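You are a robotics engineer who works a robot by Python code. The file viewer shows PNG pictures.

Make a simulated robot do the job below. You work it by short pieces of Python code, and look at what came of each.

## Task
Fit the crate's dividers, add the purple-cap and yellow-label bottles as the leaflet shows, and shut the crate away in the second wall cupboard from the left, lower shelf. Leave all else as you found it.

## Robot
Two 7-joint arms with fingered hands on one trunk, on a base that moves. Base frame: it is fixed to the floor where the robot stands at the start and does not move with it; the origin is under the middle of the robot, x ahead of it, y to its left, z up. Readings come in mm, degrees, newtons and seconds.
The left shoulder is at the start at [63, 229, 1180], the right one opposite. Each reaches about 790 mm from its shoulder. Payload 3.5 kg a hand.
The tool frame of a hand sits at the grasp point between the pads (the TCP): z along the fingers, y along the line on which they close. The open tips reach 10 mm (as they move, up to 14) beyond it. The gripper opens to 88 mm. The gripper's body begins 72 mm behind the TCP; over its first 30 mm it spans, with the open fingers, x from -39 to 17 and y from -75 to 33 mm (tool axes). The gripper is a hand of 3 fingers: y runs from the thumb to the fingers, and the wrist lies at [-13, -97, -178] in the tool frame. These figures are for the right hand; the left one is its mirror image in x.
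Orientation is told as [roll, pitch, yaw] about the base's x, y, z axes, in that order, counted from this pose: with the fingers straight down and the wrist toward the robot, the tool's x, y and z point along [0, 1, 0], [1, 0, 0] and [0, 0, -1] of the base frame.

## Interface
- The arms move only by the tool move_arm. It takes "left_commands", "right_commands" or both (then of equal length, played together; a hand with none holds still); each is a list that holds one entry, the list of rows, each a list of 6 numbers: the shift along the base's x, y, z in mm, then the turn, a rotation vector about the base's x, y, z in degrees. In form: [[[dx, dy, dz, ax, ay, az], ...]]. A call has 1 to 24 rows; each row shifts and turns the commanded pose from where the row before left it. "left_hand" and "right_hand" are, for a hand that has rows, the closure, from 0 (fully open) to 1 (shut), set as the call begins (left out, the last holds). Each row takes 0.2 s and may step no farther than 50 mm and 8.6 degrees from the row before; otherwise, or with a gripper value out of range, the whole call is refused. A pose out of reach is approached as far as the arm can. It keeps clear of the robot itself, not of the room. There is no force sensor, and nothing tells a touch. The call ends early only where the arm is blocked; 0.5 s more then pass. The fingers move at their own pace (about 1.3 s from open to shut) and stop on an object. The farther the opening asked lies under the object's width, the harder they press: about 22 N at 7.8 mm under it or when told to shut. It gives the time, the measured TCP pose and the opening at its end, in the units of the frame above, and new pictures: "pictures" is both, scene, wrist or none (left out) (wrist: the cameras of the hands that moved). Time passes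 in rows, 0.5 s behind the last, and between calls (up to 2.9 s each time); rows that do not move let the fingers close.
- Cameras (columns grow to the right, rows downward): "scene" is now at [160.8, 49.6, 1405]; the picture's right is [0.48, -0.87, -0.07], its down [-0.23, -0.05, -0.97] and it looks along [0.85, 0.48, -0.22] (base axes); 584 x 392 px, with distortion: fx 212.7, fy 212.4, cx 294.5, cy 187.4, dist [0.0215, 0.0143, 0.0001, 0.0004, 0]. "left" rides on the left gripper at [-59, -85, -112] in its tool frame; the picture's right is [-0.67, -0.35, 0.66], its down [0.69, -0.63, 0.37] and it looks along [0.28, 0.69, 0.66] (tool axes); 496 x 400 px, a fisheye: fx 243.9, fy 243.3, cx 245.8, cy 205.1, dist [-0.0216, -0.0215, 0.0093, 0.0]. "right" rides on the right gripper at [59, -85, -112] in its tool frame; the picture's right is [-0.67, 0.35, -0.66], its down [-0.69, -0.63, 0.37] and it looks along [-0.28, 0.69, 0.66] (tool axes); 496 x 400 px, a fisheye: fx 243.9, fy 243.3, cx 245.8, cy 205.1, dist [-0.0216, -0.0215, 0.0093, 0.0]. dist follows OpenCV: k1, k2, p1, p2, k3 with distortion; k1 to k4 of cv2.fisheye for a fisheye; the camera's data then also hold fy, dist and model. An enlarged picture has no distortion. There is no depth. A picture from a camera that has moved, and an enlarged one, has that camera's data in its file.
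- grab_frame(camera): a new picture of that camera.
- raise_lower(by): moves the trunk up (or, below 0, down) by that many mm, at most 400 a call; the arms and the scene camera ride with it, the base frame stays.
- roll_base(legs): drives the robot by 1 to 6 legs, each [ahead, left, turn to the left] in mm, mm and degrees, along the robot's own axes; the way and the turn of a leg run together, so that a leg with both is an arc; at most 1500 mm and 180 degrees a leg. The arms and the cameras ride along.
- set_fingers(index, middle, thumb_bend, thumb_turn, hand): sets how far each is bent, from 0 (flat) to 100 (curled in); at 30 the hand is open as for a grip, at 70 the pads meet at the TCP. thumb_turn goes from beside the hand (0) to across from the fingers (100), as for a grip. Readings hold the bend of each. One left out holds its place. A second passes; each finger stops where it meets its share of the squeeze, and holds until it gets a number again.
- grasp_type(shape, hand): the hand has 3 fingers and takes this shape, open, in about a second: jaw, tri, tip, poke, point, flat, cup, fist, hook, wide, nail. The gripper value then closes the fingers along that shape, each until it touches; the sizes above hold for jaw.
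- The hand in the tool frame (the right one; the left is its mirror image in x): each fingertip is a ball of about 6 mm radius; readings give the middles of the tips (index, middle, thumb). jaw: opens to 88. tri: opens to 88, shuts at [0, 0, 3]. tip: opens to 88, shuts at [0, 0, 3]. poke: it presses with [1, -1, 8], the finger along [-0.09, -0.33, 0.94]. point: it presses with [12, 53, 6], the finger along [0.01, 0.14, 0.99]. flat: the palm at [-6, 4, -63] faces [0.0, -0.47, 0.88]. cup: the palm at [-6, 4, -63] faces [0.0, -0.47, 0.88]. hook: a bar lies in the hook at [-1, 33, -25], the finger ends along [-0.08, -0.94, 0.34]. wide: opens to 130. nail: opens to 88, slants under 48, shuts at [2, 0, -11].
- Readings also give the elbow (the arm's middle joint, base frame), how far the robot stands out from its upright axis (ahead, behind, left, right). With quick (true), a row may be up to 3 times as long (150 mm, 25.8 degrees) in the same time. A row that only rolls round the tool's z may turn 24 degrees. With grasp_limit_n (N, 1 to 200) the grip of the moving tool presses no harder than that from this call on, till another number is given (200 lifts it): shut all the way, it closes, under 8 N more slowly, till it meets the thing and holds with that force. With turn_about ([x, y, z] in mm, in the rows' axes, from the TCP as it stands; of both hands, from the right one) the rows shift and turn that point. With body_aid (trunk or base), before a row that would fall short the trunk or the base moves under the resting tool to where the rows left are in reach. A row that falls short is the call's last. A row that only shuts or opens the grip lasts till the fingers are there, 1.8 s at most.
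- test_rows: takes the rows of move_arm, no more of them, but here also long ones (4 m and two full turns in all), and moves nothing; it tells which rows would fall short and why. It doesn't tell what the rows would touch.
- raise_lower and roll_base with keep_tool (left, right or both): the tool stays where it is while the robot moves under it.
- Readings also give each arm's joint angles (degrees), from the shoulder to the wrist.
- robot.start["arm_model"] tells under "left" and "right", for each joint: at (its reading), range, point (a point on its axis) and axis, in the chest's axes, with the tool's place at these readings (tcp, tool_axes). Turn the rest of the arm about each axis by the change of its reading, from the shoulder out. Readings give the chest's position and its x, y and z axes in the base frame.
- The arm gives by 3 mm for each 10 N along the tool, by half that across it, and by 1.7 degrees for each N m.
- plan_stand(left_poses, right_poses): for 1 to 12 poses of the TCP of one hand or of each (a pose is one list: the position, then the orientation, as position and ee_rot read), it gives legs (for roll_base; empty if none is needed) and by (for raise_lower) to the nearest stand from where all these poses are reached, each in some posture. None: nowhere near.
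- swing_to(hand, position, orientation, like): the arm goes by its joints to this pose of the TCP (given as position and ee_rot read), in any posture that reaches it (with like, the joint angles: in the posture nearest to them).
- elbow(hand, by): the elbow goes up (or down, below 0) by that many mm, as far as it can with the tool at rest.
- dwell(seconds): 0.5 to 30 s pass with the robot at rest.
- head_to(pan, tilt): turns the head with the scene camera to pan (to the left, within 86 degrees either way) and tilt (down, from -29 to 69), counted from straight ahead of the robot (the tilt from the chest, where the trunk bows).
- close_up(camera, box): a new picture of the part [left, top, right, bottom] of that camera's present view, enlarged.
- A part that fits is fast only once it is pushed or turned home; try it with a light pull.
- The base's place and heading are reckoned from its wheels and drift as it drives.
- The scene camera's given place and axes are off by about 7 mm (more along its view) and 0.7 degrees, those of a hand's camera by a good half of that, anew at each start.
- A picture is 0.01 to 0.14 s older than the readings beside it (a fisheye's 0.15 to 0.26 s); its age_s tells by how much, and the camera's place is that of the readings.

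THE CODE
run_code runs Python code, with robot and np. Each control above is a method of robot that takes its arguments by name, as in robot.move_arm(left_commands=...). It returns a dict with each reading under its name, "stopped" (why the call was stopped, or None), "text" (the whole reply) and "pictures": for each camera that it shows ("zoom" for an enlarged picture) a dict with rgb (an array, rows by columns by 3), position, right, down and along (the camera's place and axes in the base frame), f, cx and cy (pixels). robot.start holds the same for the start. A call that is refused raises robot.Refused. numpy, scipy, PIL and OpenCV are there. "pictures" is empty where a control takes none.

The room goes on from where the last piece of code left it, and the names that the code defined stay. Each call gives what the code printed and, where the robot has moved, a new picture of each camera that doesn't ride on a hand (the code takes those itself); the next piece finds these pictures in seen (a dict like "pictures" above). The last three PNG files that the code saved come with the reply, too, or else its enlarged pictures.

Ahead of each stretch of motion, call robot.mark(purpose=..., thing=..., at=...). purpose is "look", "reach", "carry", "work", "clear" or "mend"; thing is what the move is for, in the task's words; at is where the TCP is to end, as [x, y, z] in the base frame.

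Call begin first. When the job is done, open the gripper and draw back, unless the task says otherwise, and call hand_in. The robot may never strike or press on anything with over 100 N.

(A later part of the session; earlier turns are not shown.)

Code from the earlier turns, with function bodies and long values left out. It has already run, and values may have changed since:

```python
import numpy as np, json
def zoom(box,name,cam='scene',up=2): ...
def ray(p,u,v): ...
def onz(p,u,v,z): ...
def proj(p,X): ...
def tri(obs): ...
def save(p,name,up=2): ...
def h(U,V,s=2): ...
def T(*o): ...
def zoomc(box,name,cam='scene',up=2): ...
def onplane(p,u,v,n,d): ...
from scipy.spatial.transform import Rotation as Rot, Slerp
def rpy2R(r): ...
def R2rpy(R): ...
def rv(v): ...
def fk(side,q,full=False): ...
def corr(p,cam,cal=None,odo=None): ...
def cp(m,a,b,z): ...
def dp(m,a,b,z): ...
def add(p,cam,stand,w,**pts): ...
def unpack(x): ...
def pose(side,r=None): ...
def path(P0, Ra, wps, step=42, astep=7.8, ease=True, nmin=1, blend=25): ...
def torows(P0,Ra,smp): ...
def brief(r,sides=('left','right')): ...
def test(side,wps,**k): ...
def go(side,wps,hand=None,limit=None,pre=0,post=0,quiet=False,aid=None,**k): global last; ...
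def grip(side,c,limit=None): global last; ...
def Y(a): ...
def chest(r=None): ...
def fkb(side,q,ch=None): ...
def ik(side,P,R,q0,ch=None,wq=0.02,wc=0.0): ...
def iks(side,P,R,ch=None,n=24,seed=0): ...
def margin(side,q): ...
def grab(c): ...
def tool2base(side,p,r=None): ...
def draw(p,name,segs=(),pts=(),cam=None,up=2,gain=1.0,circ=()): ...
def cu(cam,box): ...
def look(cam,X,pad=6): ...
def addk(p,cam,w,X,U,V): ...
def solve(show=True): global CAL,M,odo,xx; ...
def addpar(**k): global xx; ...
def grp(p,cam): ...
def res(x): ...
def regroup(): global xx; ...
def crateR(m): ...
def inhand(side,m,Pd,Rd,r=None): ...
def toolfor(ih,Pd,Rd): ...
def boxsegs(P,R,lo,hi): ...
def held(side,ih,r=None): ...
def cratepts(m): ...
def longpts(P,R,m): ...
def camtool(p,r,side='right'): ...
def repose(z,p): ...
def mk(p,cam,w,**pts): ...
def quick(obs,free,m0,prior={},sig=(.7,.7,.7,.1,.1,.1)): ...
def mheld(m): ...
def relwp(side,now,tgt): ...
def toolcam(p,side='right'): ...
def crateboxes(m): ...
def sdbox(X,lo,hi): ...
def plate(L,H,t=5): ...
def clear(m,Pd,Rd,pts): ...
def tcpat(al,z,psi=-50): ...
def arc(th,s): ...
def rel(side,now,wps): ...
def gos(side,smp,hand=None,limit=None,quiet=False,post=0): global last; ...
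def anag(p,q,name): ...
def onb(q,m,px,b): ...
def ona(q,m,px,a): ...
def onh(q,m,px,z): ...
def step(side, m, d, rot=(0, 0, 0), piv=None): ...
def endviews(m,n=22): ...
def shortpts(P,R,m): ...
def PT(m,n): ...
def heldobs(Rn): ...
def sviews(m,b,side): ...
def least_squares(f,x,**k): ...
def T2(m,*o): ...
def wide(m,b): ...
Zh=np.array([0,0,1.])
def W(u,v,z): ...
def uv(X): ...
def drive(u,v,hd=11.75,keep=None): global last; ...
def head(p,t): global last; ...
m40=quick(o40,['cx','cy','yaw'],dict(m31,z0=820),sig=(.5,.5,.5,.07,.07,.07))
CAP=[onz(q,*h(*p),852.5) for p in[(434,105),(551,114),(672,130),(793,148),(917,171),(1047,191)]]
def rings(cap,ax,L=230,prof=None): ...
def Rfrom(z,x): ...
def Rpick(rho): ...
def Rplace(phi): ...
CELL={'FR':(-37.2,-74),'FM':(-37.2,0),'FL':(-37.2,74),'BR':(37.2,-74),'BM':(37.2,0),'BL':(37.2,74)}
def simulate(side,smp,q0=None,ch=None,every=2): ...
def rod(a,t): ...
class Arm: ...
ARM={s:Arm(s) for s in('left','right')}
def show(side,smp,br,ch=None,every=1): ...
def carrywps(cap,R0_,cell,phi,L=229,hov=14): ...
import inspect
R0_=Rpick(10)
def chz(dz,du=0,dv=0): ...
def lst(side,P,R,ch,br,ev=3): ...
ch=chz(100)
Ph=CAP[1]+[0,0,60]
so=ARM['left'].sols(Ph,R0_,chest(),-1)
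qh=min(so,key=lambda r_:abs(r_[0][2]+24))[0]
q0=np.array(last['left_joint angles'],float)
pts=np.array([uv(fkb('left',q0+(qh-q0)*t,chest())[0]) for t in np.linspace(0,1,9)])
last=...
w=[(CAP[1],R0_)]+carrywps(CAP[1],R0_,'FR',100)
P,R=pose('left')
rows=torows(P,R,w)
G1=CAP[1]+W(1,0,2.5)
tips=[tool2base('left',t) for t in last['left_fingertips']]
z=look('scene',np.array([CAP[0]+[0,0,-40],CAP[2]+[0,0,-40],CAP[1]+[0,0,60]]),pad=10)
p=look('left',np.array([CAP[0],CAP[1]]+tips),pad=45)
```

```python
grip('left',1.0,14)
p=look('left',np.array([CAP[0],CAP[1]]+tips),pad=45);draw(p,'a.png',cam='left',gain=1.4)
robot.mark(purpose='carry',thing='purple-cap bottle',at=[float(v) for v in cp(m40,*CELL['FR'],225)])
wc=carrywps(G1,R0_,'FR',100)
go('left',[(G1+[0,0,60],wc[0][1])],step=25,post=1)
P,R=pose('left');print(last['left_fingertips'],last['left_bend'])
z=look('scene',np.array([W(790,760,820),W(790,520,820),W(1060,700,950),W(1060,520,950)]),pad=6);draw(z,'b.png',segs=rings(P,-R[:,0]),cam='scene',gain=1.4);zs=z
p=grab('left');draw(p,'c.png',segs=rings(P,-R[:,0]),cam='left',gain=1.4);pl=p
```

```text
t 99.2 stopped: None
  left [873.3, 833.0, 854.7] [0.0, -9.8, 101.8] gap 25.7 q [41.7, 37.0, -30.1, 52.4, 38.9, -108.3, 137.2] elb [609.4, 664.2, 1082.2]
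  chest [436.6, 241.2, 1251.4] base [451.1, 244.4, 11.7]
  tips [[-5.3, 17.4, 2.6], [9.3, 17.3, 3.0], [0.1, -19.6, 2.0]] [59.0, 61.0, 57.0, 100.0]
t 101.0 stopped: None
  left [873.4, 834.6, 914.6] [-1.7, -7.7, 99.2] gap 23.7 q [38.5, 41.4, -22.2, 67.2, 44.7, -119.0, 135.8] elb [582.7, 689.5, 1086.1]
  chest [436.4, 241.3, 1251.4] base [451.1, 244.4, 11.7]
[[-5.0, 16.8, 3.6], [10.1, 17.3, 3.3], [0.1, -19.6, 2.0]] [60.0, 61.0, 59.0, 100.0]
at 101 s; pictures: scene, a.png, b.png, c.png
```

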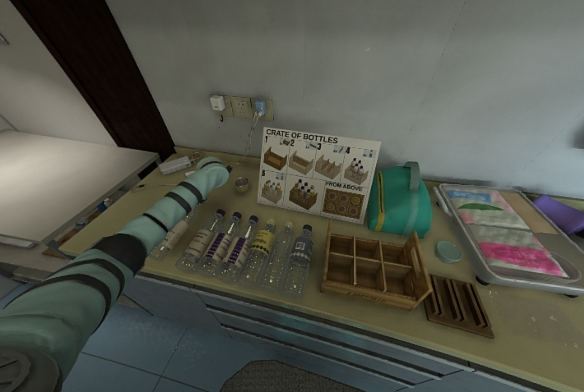

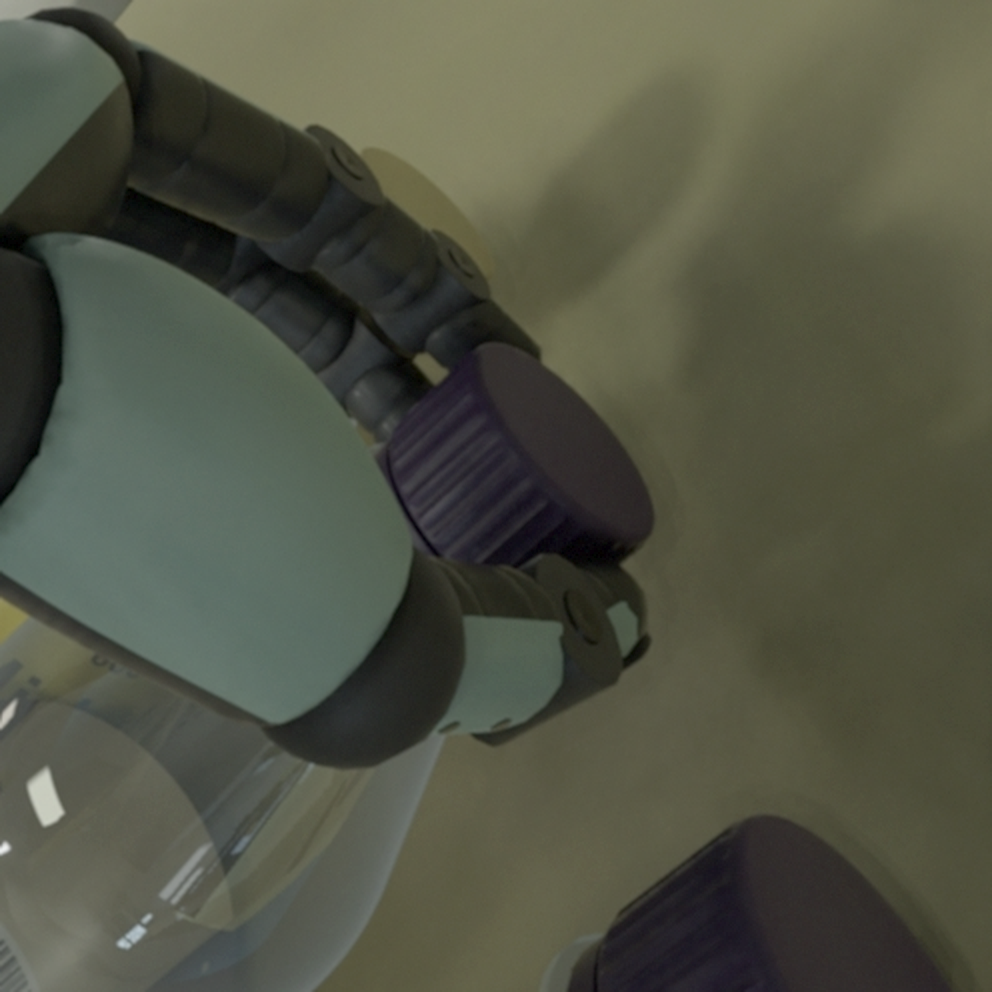

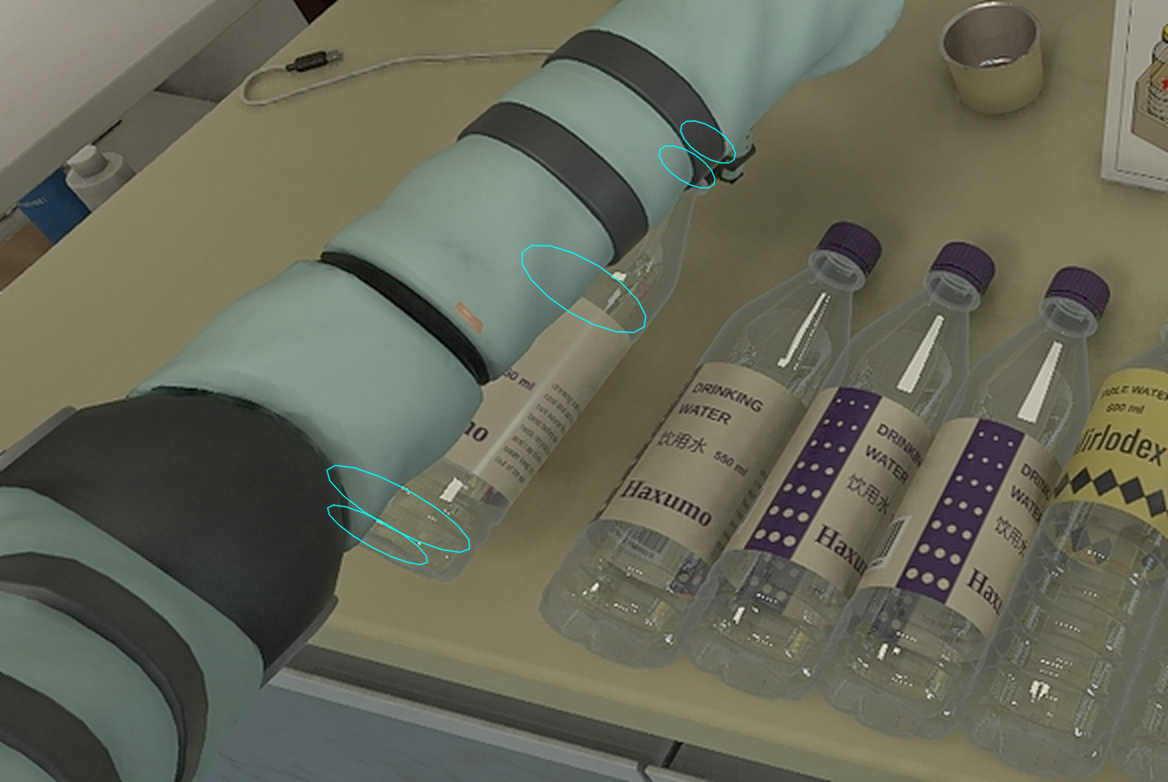

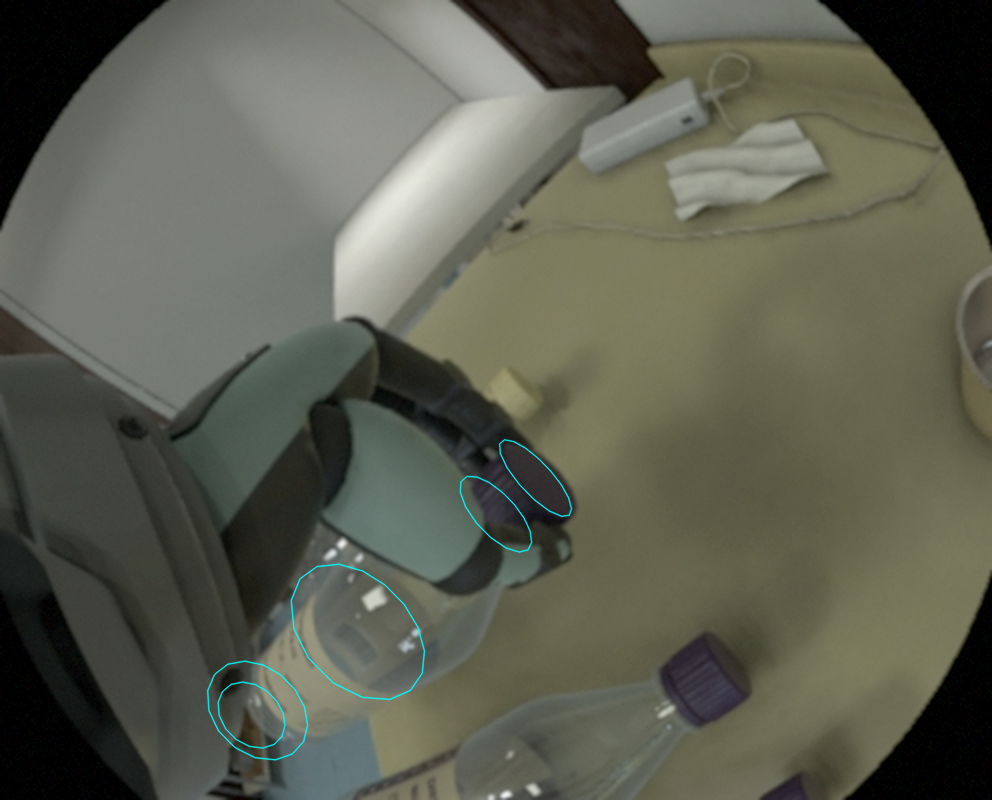

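```python
def basepath(smp,sag=0,L=229):
    out=[]
    for P,R in smp:
        d=R[:,0];ax=np.cross(d,-Zh);n=np.linalg.norm(ax)
        if n>1e-3: d=rv(ax/n*min(sag,np.degrees(np.arcsin(min(n,1)))))@d
        B=P+d*(L-9);out.append(np.r_[uv(B)[:2],B[2]-30*np.sqrt(1-d[2]**2)])
    return np.array(out)
P,R=pose('left')
wcar=wc[1:-1]+[(wc[-1][0]+[0,0,6],wc[-1][1])]
smp=path(P,R,wcar)
print(np.c_[basepath(smp),basepath(smp,8)].round(0))
print(robot.test_rows(left_commands=[torows(P,R,smp)[:24]])['text'],len(smp))
```

```text
code99:6: RuntimeWarning: invalid value encountered in sqrt
  B=P+d*(L-9);out.append(np.r_[uv(B)[:2],B[2]-30*np.sqrt(1-d[2]**2)])
[[806. 656. 881. 810. 656. 851.]
 [809. 668. 887. 815. 667. 857.]
 [813. 678. 891. 822. 676. 863.]
 [821. 685. 895. 831. 682. 868.]
 [830. 691. 899. 842. 686. 873.]
 [840. 683. 902. 854. 677. 877.]
 [851. 661. 904. 867. 652. 881.]
 [863. 635. 906. 880. 624. 886.]
 [876. 606. 910. 895. 594. 893.]
 [890. 575. 916. 910. 560. 900.]
 [905. 540. 923. 925. 524. 910.]
 [917. 501. 930. 937. 483. 921.]
 [922. 455. 936. 943. 435. 929.]
 [926. 405. 943. 946. 384. 939.]
 [929. 355. 952. 949. 332. 950.]
 [932. 303. 962. 951. 279. 963.]
 [933. 251. 971. 946. 234. 973.]
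 [929. 206. 973. 939. 193.  nan]
 [925. 162. 974. 933. 151. 975.]
 [921. 118. 974. 927. 110.  nan]
 [916.  74. 974. 920.  68.  nan]
 [912.  30. 975. 914.  27. 975.]
 [908. -11. 972. 908. -12. 972.]
 [906. -25.  nan 906. -25.  nan]
 [906. -25.  nan 906. -25.  nan]]
every row is in reach
left fingertips at the last pose, as now bent (base frame): [[910.0, 158.0, 1168.0], [910.0, 158.0, 1153.0], [874.0, 158.0, 1163.0]] 25
at 101 s; pictures: scene
```

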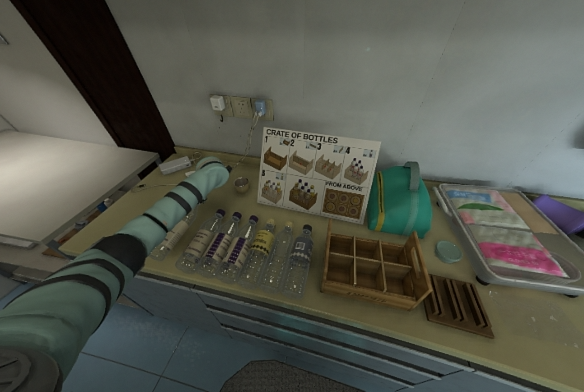

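```python
def carry2(cap,R0_,cell,phi,L=229,hov=20,zc=None):
    top=cp(m40,*CELL[cell],0);R1=Rplace(phi)
    sl=Slerp([0,1],Rot.from_matrix([R0_,R1]));r=lambda t:sl(t).as_matrix()
    zc=zc or 820+139+22+(L-9);u,v,_=uv(cap);ut,vt,_=uv(top)
    return [(cap+[0,0,60],r(.02)),(W(u-2,v-20,1015),r(.17)),(W(u-12,v-70,1100),r(.44)),(W(995,min(v-130,.5*(v+230)),1170),r(.76)),(W(.5*(ut+975),max(vt+90,225),zc),r(.97)),(top+[0,0,zc-820],R1),(top+[0,0,82+hov+L-9],R1)]
def basepath(smp,sag=0,L=229):
    out=[]
    for P,R in smp:
        d=R[:,0];ax=np.cross(d,-Zh);n=np.linalg.norm(ax)
        if n>1e-3: d=rv(ax/n*min(sag,np.degrees(np.arcsin(min(n,1)))))@d
        B=P+d*(L-9);out.append(np.r_[uv(B)[:2],B[2]-30*np.sqrt(max(0,1-d[2]**2))])
    return np.array(out)
wcar=carry2(G1,R0_,'FR',100)[1:]
smp=path(P,R,wcar,step=46,astep=8.2)
bp=basepath(smp,8);print(np.c_[basepath(smp),bp].round(0),len(smp))
t=robot.test_rows(left_commands=[torows(P,R,smp)[:24]])['text'];print(t)
if t.startswith('every') and bp[3:,2].min()>895:
    gos('left',smp,post=2)
    P,R=pose('left');print(last['left_fingertips'],last['left_bend'])
    ctr=cp(m40,*CELL['FR'],0)
    cellsegs=lambda c,z=82:[(cp(m40,CELL[c][0]+a0,CELL[c][1]+b0,z),cp(m40,CELL[c][0]+a1,CELL[c][1]+b1,z)) for (a0,b0),(a1,b1) in zip([(-34.5,-34.5),(34.5,-34.5),(34.5,34.5),(-34.5,34.5)],[(34.5,-34.5),(34.5,34.5),(-34.5,34.5),(-34.5,-34.5)])]
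    box=np.array([ctr+[0,0,50],P+[0,0,15],ctr+W(0,60,80),ctr+W(0,-60,80),ctr+W(-50,0,50)])
    z=look('scene',box,pad=10);draw(z,'a.png',segs=rings(P,-R[:,0])+cellsegs('FR'),cam='scene',gain=1.4);zs=z
    p=look('right',box,pad=14);draw(p,'b.png',segs=rings(P,-R[:,0])+cellsegs('FR'),cam='right',gain=1.4);zr=p
    p=grab('left');draw(p,'c.png',segs=rings(P,-R[:,0])+cellsegs('FR'),cam='left',gain=1.4);pl=p
```

```text
[[806. 654. 892. 810. 654. 862.]
 [809. 662. 920. 815. 661. 891.]
 [814. 668. 940. 822. 666. 912.]
 [820. 670. 944. 831. 666. 917.]
 [828. 669. 946. 841. 664. 920.]
 [839. 666. 947. 853. 659. 923.]
 [851. 660. 949. 867. 651. 927.]
 [864. 642. 949. 881. 631. 929.]
 [877. 616. 948. 896. 603. 930.]
 [892. 587. 948. 911. 572. 933.]
 [906. 556. 950. 927. 538. 938.]
 [921. 521. 954. 942. 502. 945.]
 [931. 479. 958. 951. 458. 952.]
 [933. 427. 961. 953. 405. 957.]
 [934. 374. 964. 953. 351. 963.]
 [934. 319. 969. 953. 295. 971.]
 [934. 264. 976. 946. 248. 978.]
 [931. 213. 980. 938. 204. 981.]
 [927. 167. 980. 932. 160. 981.]
 [922. 121. 980. 926. 116. 981.]
 [917.  75. 980. 919.  72. 981.]
 [912.  29. 981. 913.  27. 981.]
 [907. -13. 977. 908. -13. 977.]
 [906. -25. 944. 906. -25. 944.]
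 [906. -25. 922. 906. -25. 922.]] 25
every row is in reach
left fingertips at the last pose, as now bent (base frame): [[910.0, 158.0, 1170.0], [910.0, 158.0, 1155.0], [874.0, 158.0, 1165.0]]
t 108.5 stopped: None
  left [891.9, 161.3, 1142.3] [-89.5, 0.3, 1.6] gap 0.1 q [38.1, 11.1, -43.2, 106.2, 39.7, -33.3, 103.7] elb [622.2, 536.8, 1019.0]
  chest [437.0, 239.7, 1251.0] base [451.1, 244.4, 11.7]
[[-4.2, 4.1, 2.8], [10.0, 3.2, 1.9], [1.5, -2.5, 1.7]] [71.0, 71.0, 71.0, 100.0]
at 109 s; pictures: scene, a.png, b.png, c.png
```

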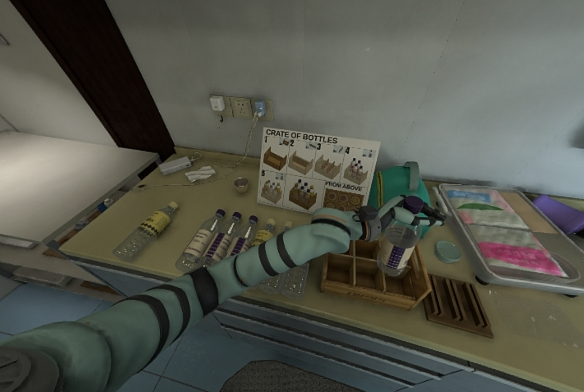

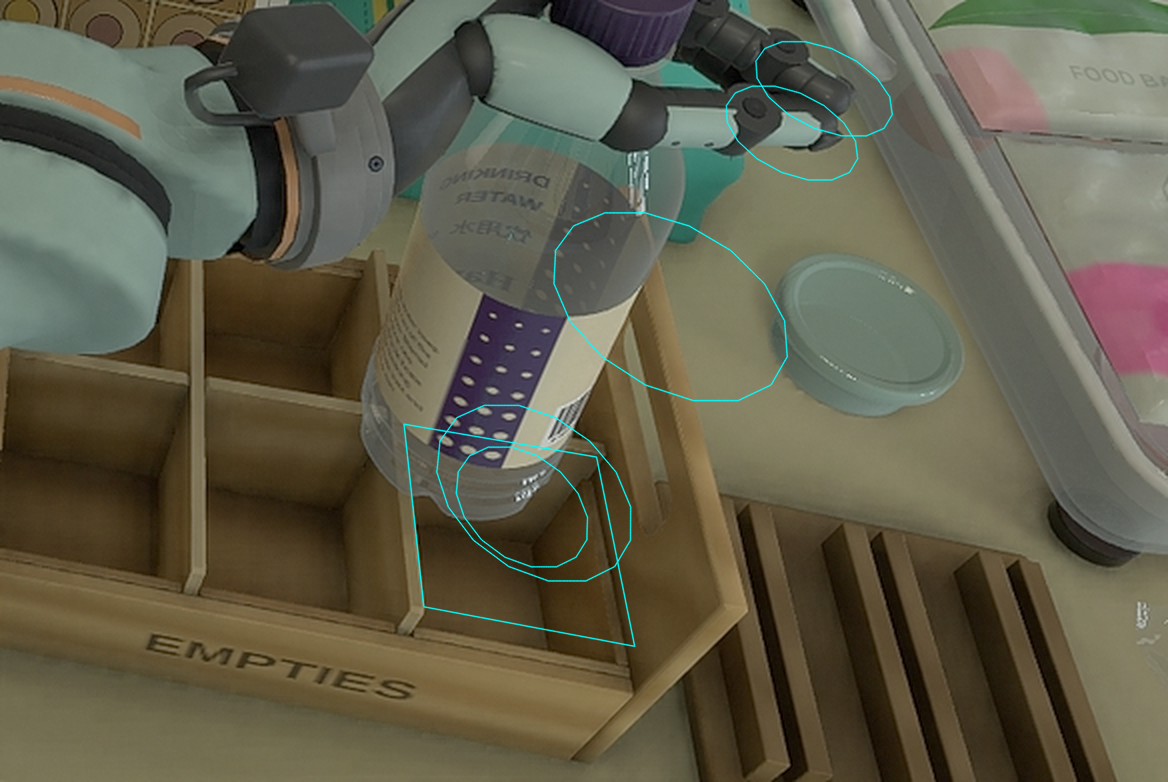

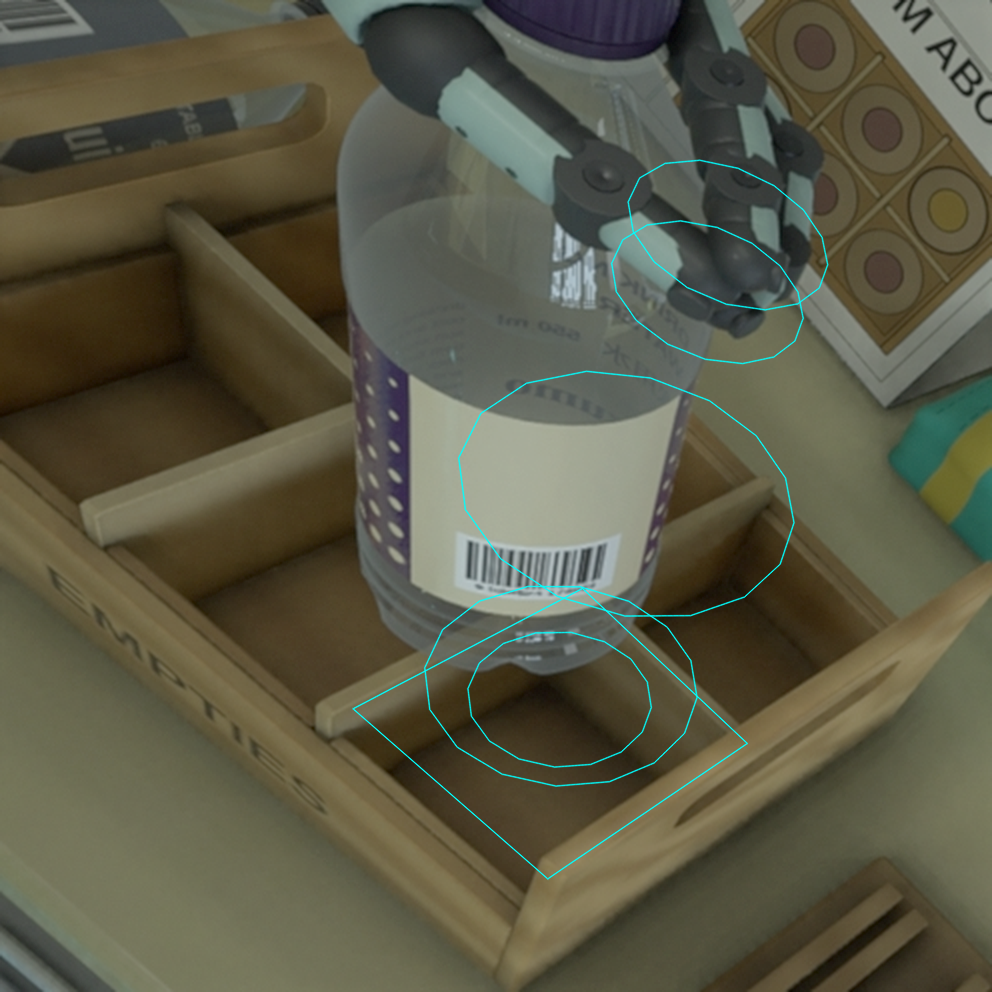

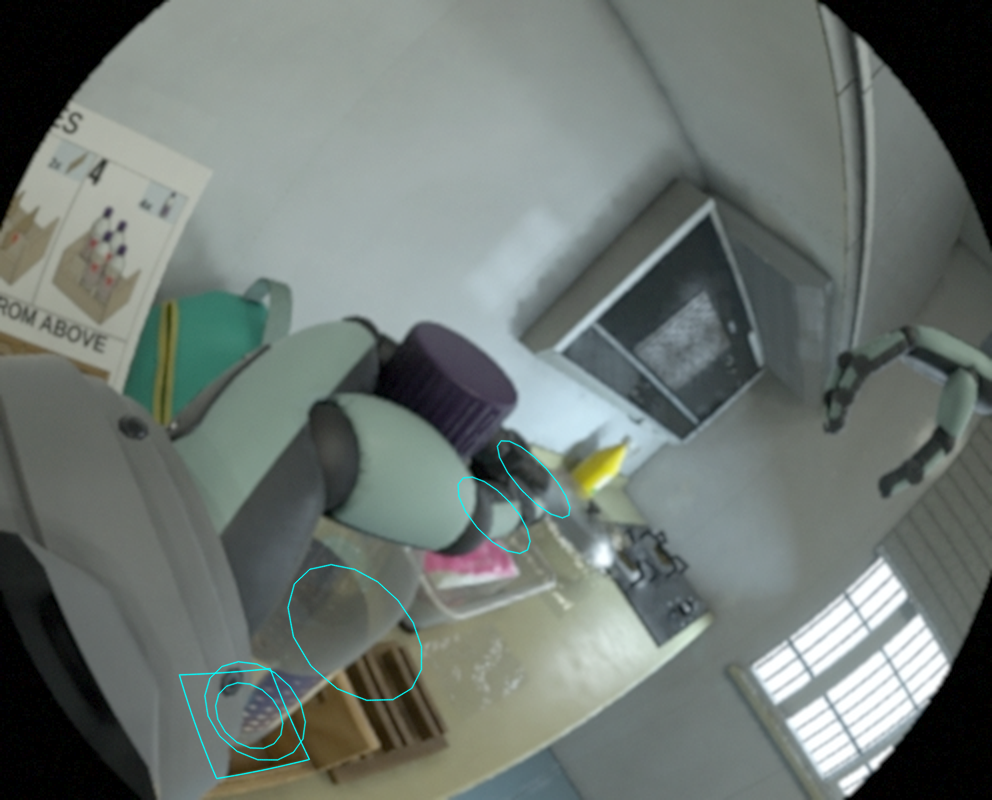

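```python
box=np.array([ctr+[0,0,60],P+[0,0,60],P+W(0,90,40),ctr+W(0,80,80),ctr+W(0,-40,80)])
z=look('scene',box,pad=6);draw(z,'a.png',cam='scene',gain=1.4);zs=z
p=look('right',box,pad=10);draw(p,'b.png',cam='right',gain=1.4);zr=p
z2=look('scene',np.array([W(790,830,820),W(790,420,820),W(1060,800,880),W(1060,420,880)]),pad=6);draw(z2,'c.png',pts=CAP,cam='scene',gain=1.4)
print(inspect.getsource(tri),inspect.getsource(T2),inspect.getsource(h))
```

```text
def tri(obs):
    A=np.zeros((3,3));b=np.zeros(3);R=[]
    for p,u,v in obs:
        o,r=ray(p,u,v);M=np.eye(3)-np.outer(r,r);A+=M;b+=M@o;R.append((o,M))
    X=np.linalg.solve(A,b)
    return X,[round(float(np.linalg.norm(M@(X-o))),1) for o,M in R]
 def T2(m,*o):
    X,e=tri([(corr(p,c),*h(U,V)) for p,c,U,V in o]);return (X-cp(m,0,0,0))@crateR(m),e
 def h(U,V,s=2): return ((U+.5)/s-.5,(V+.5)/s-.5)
at 109 s; pictures: a.png, b.png, c.png
```

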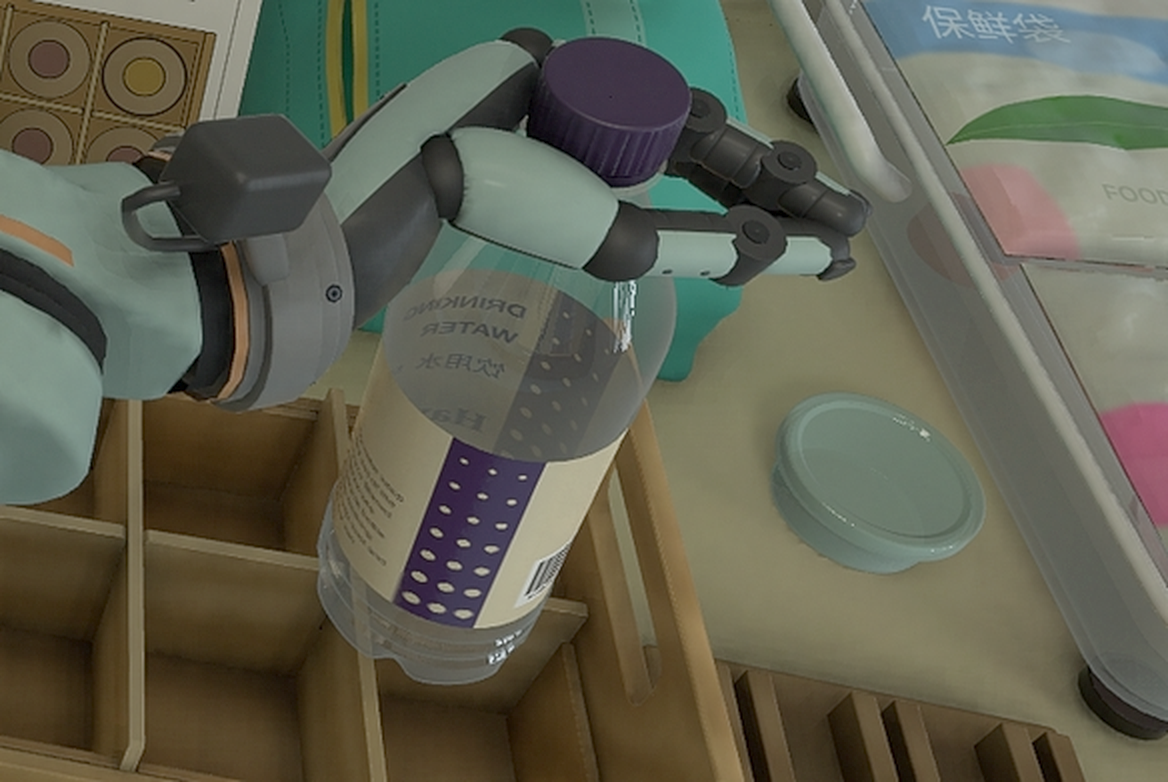

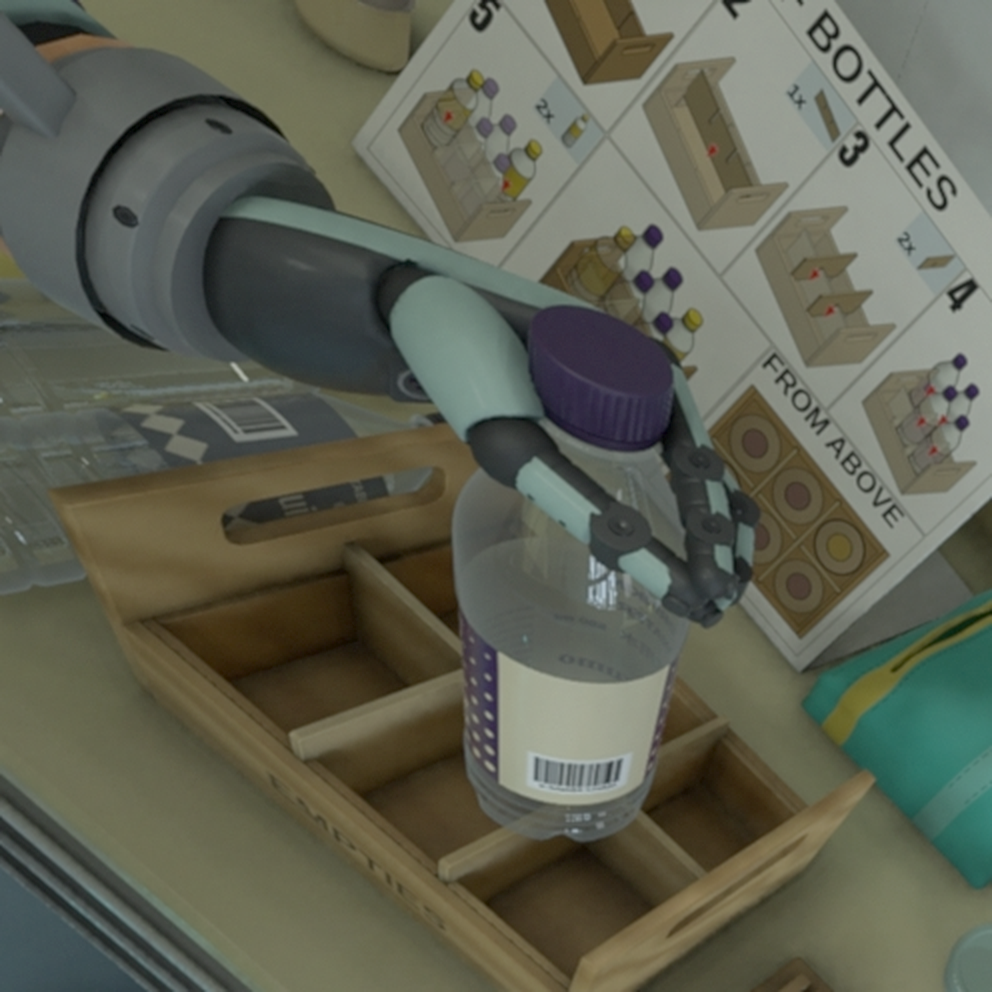

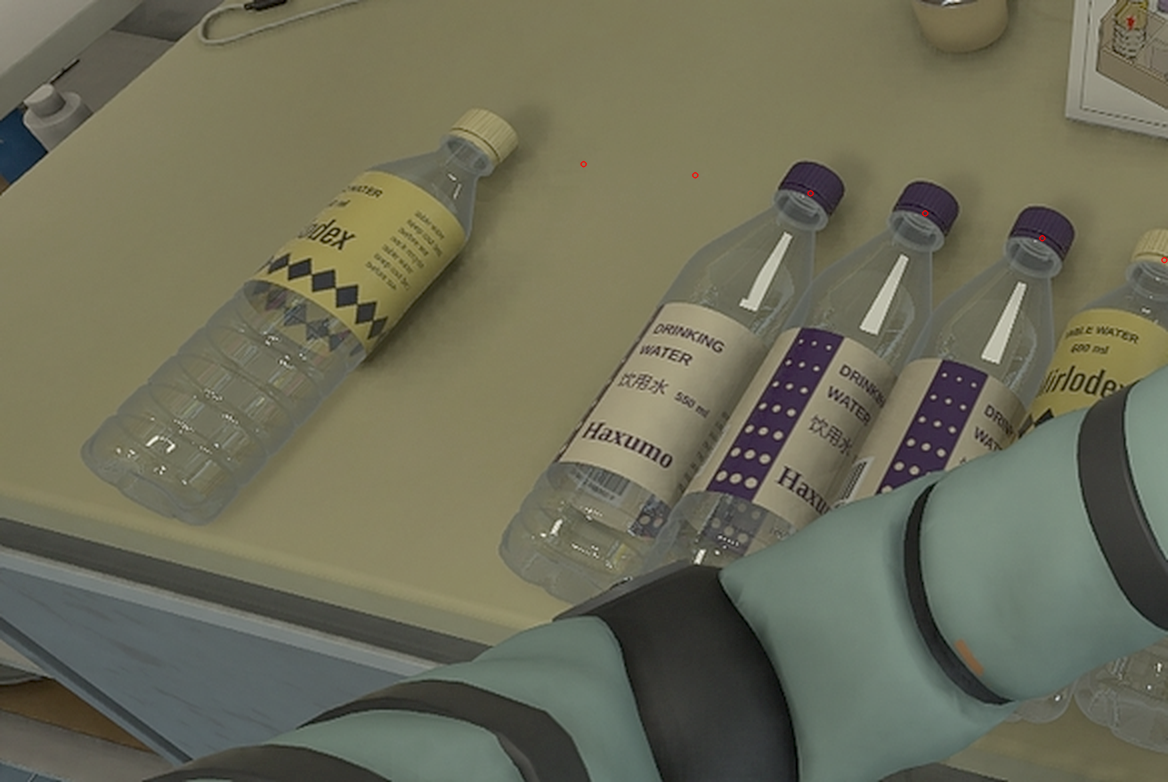

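```python
def fitbot(tops,sil,top0,ax0=Zh,r=32.0,L=229,w_top=1.0):
    # tops: [(pic,cam,U,V)], sil: [(pic,cam,U,V[,r])]
    def f(x):
        T=x[:3];ax=ax0+x[3]*e1+x[4]*e2;ax=ax/np.linalg.norm(ax);o_=[]
        for p,c,U,V in tops:
            o,d=ray(corr(p,c),*h(U,V));q=T-o;o_+=list(w_top*(q-d*(q@d)))
        for p,c,U,V,*rr in sil:
            o,d=ray(corr(p,c),*h(U,V));n=np.cross(d,ax);n/=np.linalg.norm(n);o_.append(abs((T-o)@n)-(rr[0] if rr else r))
        o_+=list((T-top0)/50)
        return np.array(o_)
    e1=np.cross(ax0,[.3,.5,.8]);e1/=np.linalg.norm(e1);e2=np.cross(ax0,e1)
    s=least_squares(f,np.r_[top0,0,0]);T=s.x[:3];ax=ax0+s.x[3]*e1+s.x[4]*e2;ax/=np.linalg.norm(ax)
    print('res',s.fun.round(1))
    return T,ax
def crc(X): return ((np.array(X)-cp(m40,0,0,0))@crateR(m40)).round(1)
T,ax=fitbot([(zs,'scene',611,97),(zr,'right',601,350)],[(zs,'scene',383,342),(zs,'scene',335,510),(zs,'scene',629,430),(zs,'scene',548,600),(zr,'right',460,620),(zr,'right',466,760),(zr,'right',678,660),(zr,'right',656,762)],P+W(0,35,30))
print('top',crc(T),'base',crc(T-229*ax),'tilt',(ax@crateR(m40)*57.3).round(1),'in tool',((T-P)@R).round(1))
draw(zs,'a.png',segs=rings(T-9*ax,ax),cam='scene',gain=1.4);draw(zr,'b.png',segs=rings(T-9*ax,ax),cam='right',gain=1.4)
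```

```text
res [ 0.7  0.4  0.7 -0.5 -0.4 -0.7 -1.2 -1.5 -1.  -1.3 -1.1  0.  -0.9 -0.6  0.1  0.3 -0.1]
top [-27.5 -22.1 349.4] base [-31.8 -42.8 121.4] tilt [ 1.1  5.2 57.1] in tool [-26.7  -2.3 -52. ]
at 109 s; pictures: a.png, b.png
```

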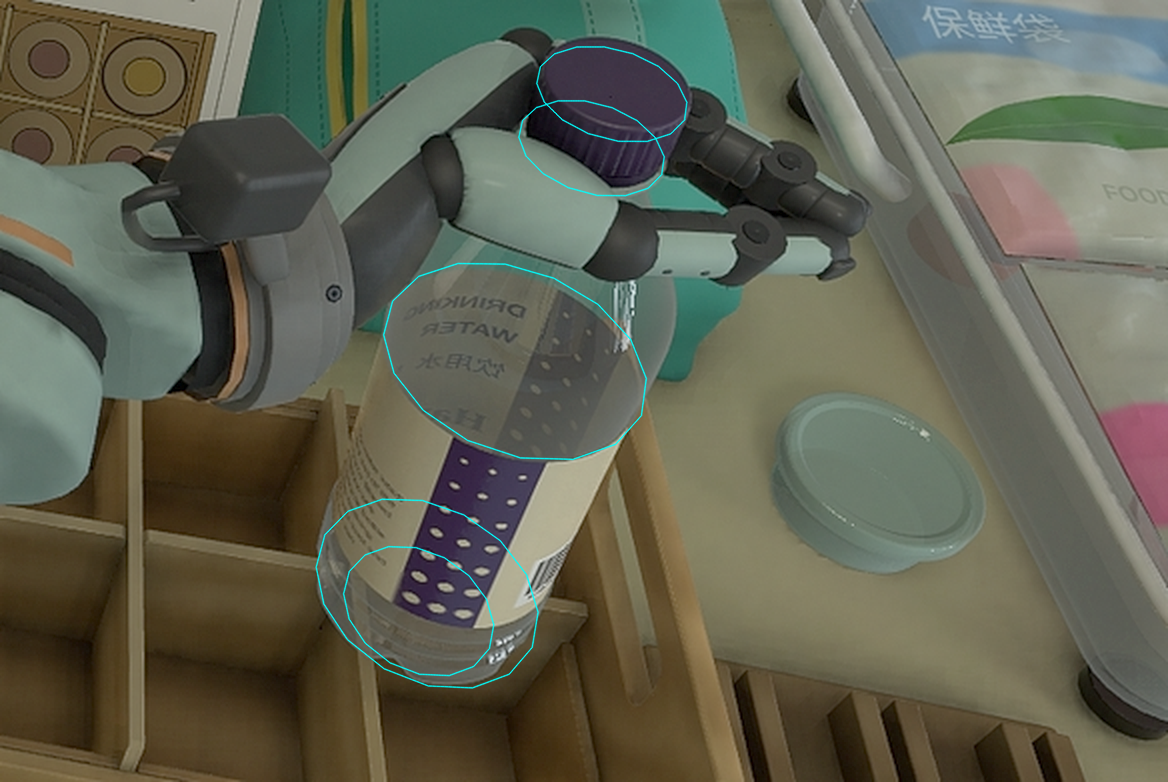

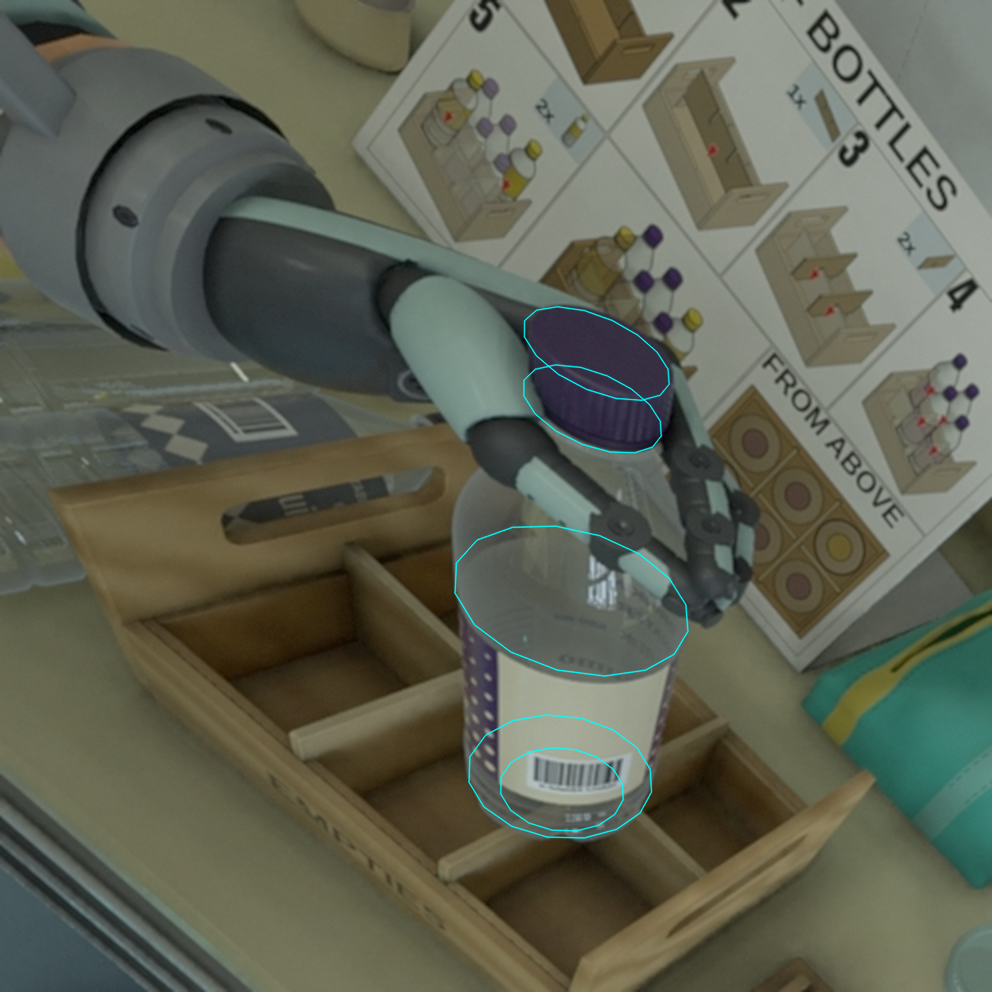

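```python
def align(side,T,ax,cell,zb,L=229,off=(0,0),gain=1.0):
    P,R=pose(side);B=T-L*ax;k=np.cross(ax,Zh);s_=np.linalg.norm(k)
    D=rv(k/s_*np.degrees(np.arcsin(s_))*gain) if s_>1e-6 else np.eye(3)
    Bn=cp(m40,CELL[cell][0]+off[0],CELL[cell][1]+off[1],zb)
    return (Bn+D@(P-B),D@R),Bn+D@(T-B),D@ax
robot.mark(purpose='mend',thing='purple-cap bottle',at=[float(v) for v in cp(m40,-42,-125,205)])
w1,_,_=align('left',T,ax,'FR',118);w2,T2_,ax2=align('left',T,ax,'FR',92)
test('left',[w1,w2])
go('left',[w1,w2],step=20,astep=3,post=2,blend=8)
P,R=pose('left')
def bview(cell,T,ax,names=('a.png','b.png'),other='right',L=229):
    c=cp(m40,*CELL[cell],0)
    box=np.array([c+[0,0,50],T+[0,0,20],T+W(0,40,0),T+W(0,-40,0),c+W(0,55,80),c+W(0,-55,80),c+W(-50,0,50),c+W(50,0,80)])
    z=look('scene',box,pad=5);draw(z,names[0],segs=rings(T-9*ax,ax,L)+cellsegs(cell),cam='scene',gain=1.4)
    p=look(other,box,pad=8);draw(p,names[1],segs=rings(T-9*ax,ax,L)+cellsegs(cell),cam=other,gain=1.4)
    return z,p
zs,zr=bview('FR',T2_,ax2)
```

```text
3 rows: every row is in reach
left fingertips at the last pose, as now bent (base frame): [[900.0, 107.0, 1115.0], [900.0, 108.0, 1100.0], [894.0, 108.0, 1108.0]]
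t 110.7 stopped: None
  left [895.2, 110.0, 1107.8] [-84.7, 0.4, 1.4] gap 0.1 q [38.8, 3.5, -46.3, 98.0, 34.3, -34.3, 101.7] elb [620.4, 500.5, 1015.4]
  chest [437.1, 239.3, 1251.0] base [451.1, 244.4, 11.7]
at 111 s; pictures: scene, a.png, b.png
```

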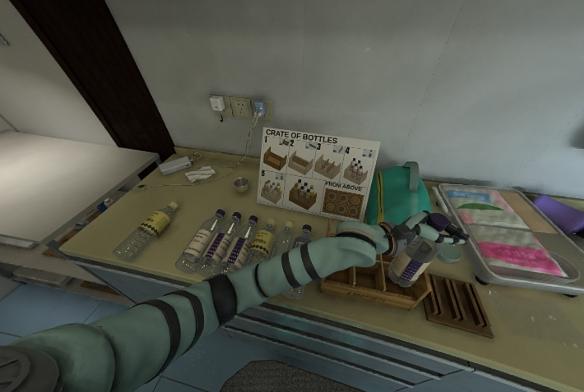

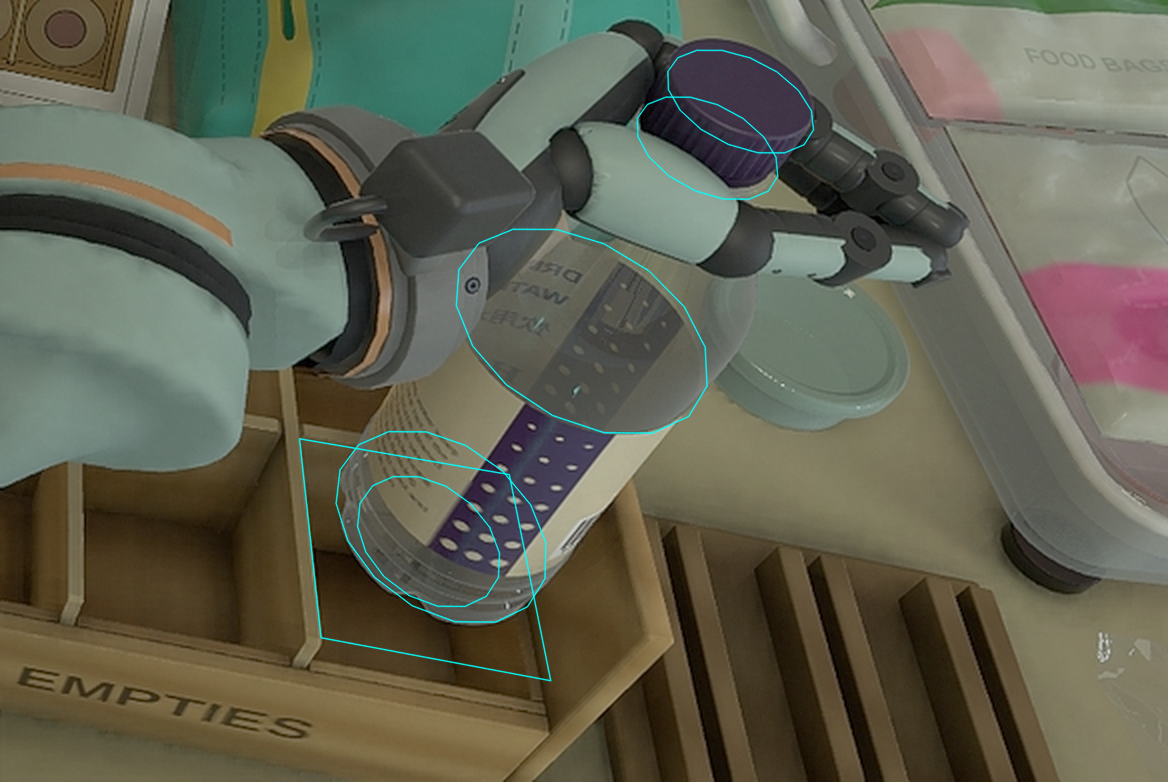

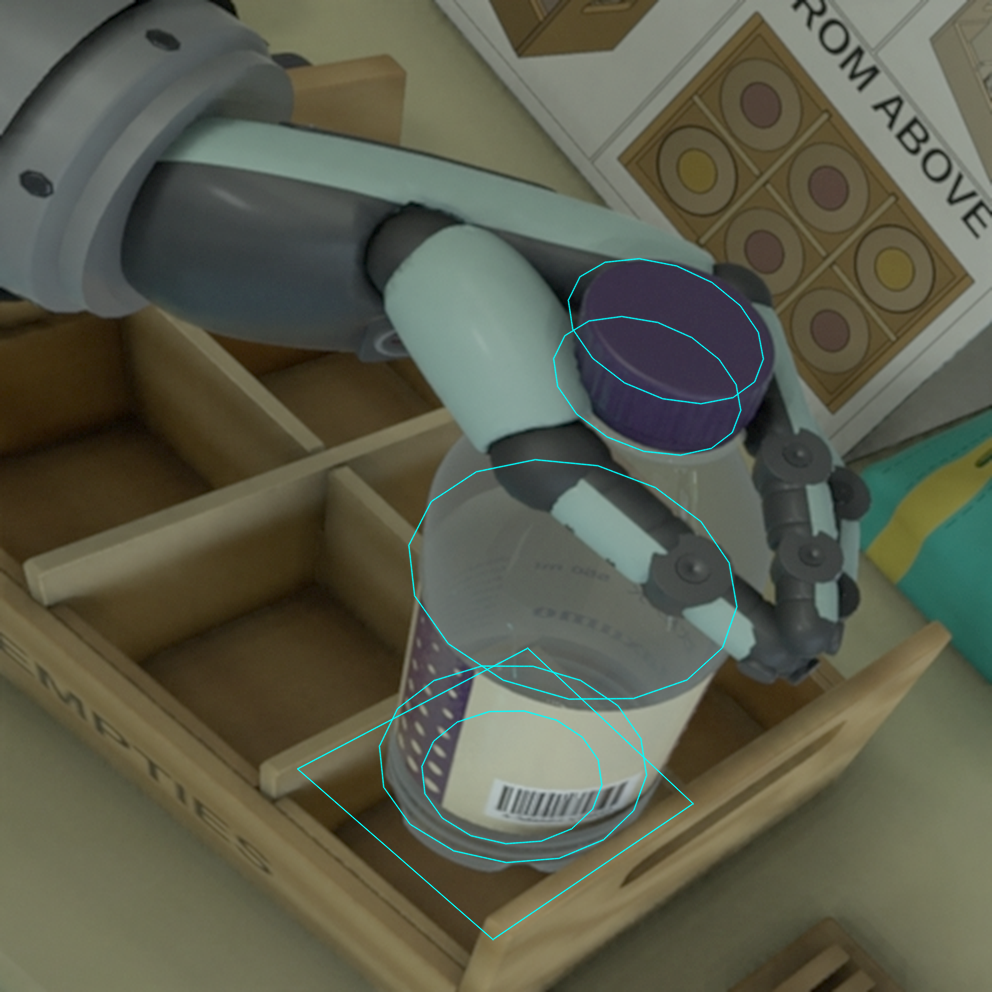

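```python
robot.mark(purpose='carry',thing='purple-cap bottle',at=[float(v) for v in P-[0,0,86]])
d=np.array([0,0,-32.])+crateR(m40)@np.array([0,0.8,0])
go('left',[(P+d,R)],step=16,post=2)
T3=T2_+d
zs,zr=bview('FR',T3,ax2)
```

```text
t 112.4 stopped: None
  left [895.5, 111.1, 1077.9] [-84.7, 0.4, 1.4] gap 0.1 q [36.8, 4.1, -48.4, 94.9, 33.1, -28.4, 98.4] elb [616.0, 500.9, 1008.4]
  chest [437.0, 239.4, 1251.0] base [451.1, 244.4, 11.7]
at 112 s; pictures: scene, a.png, b.png
```

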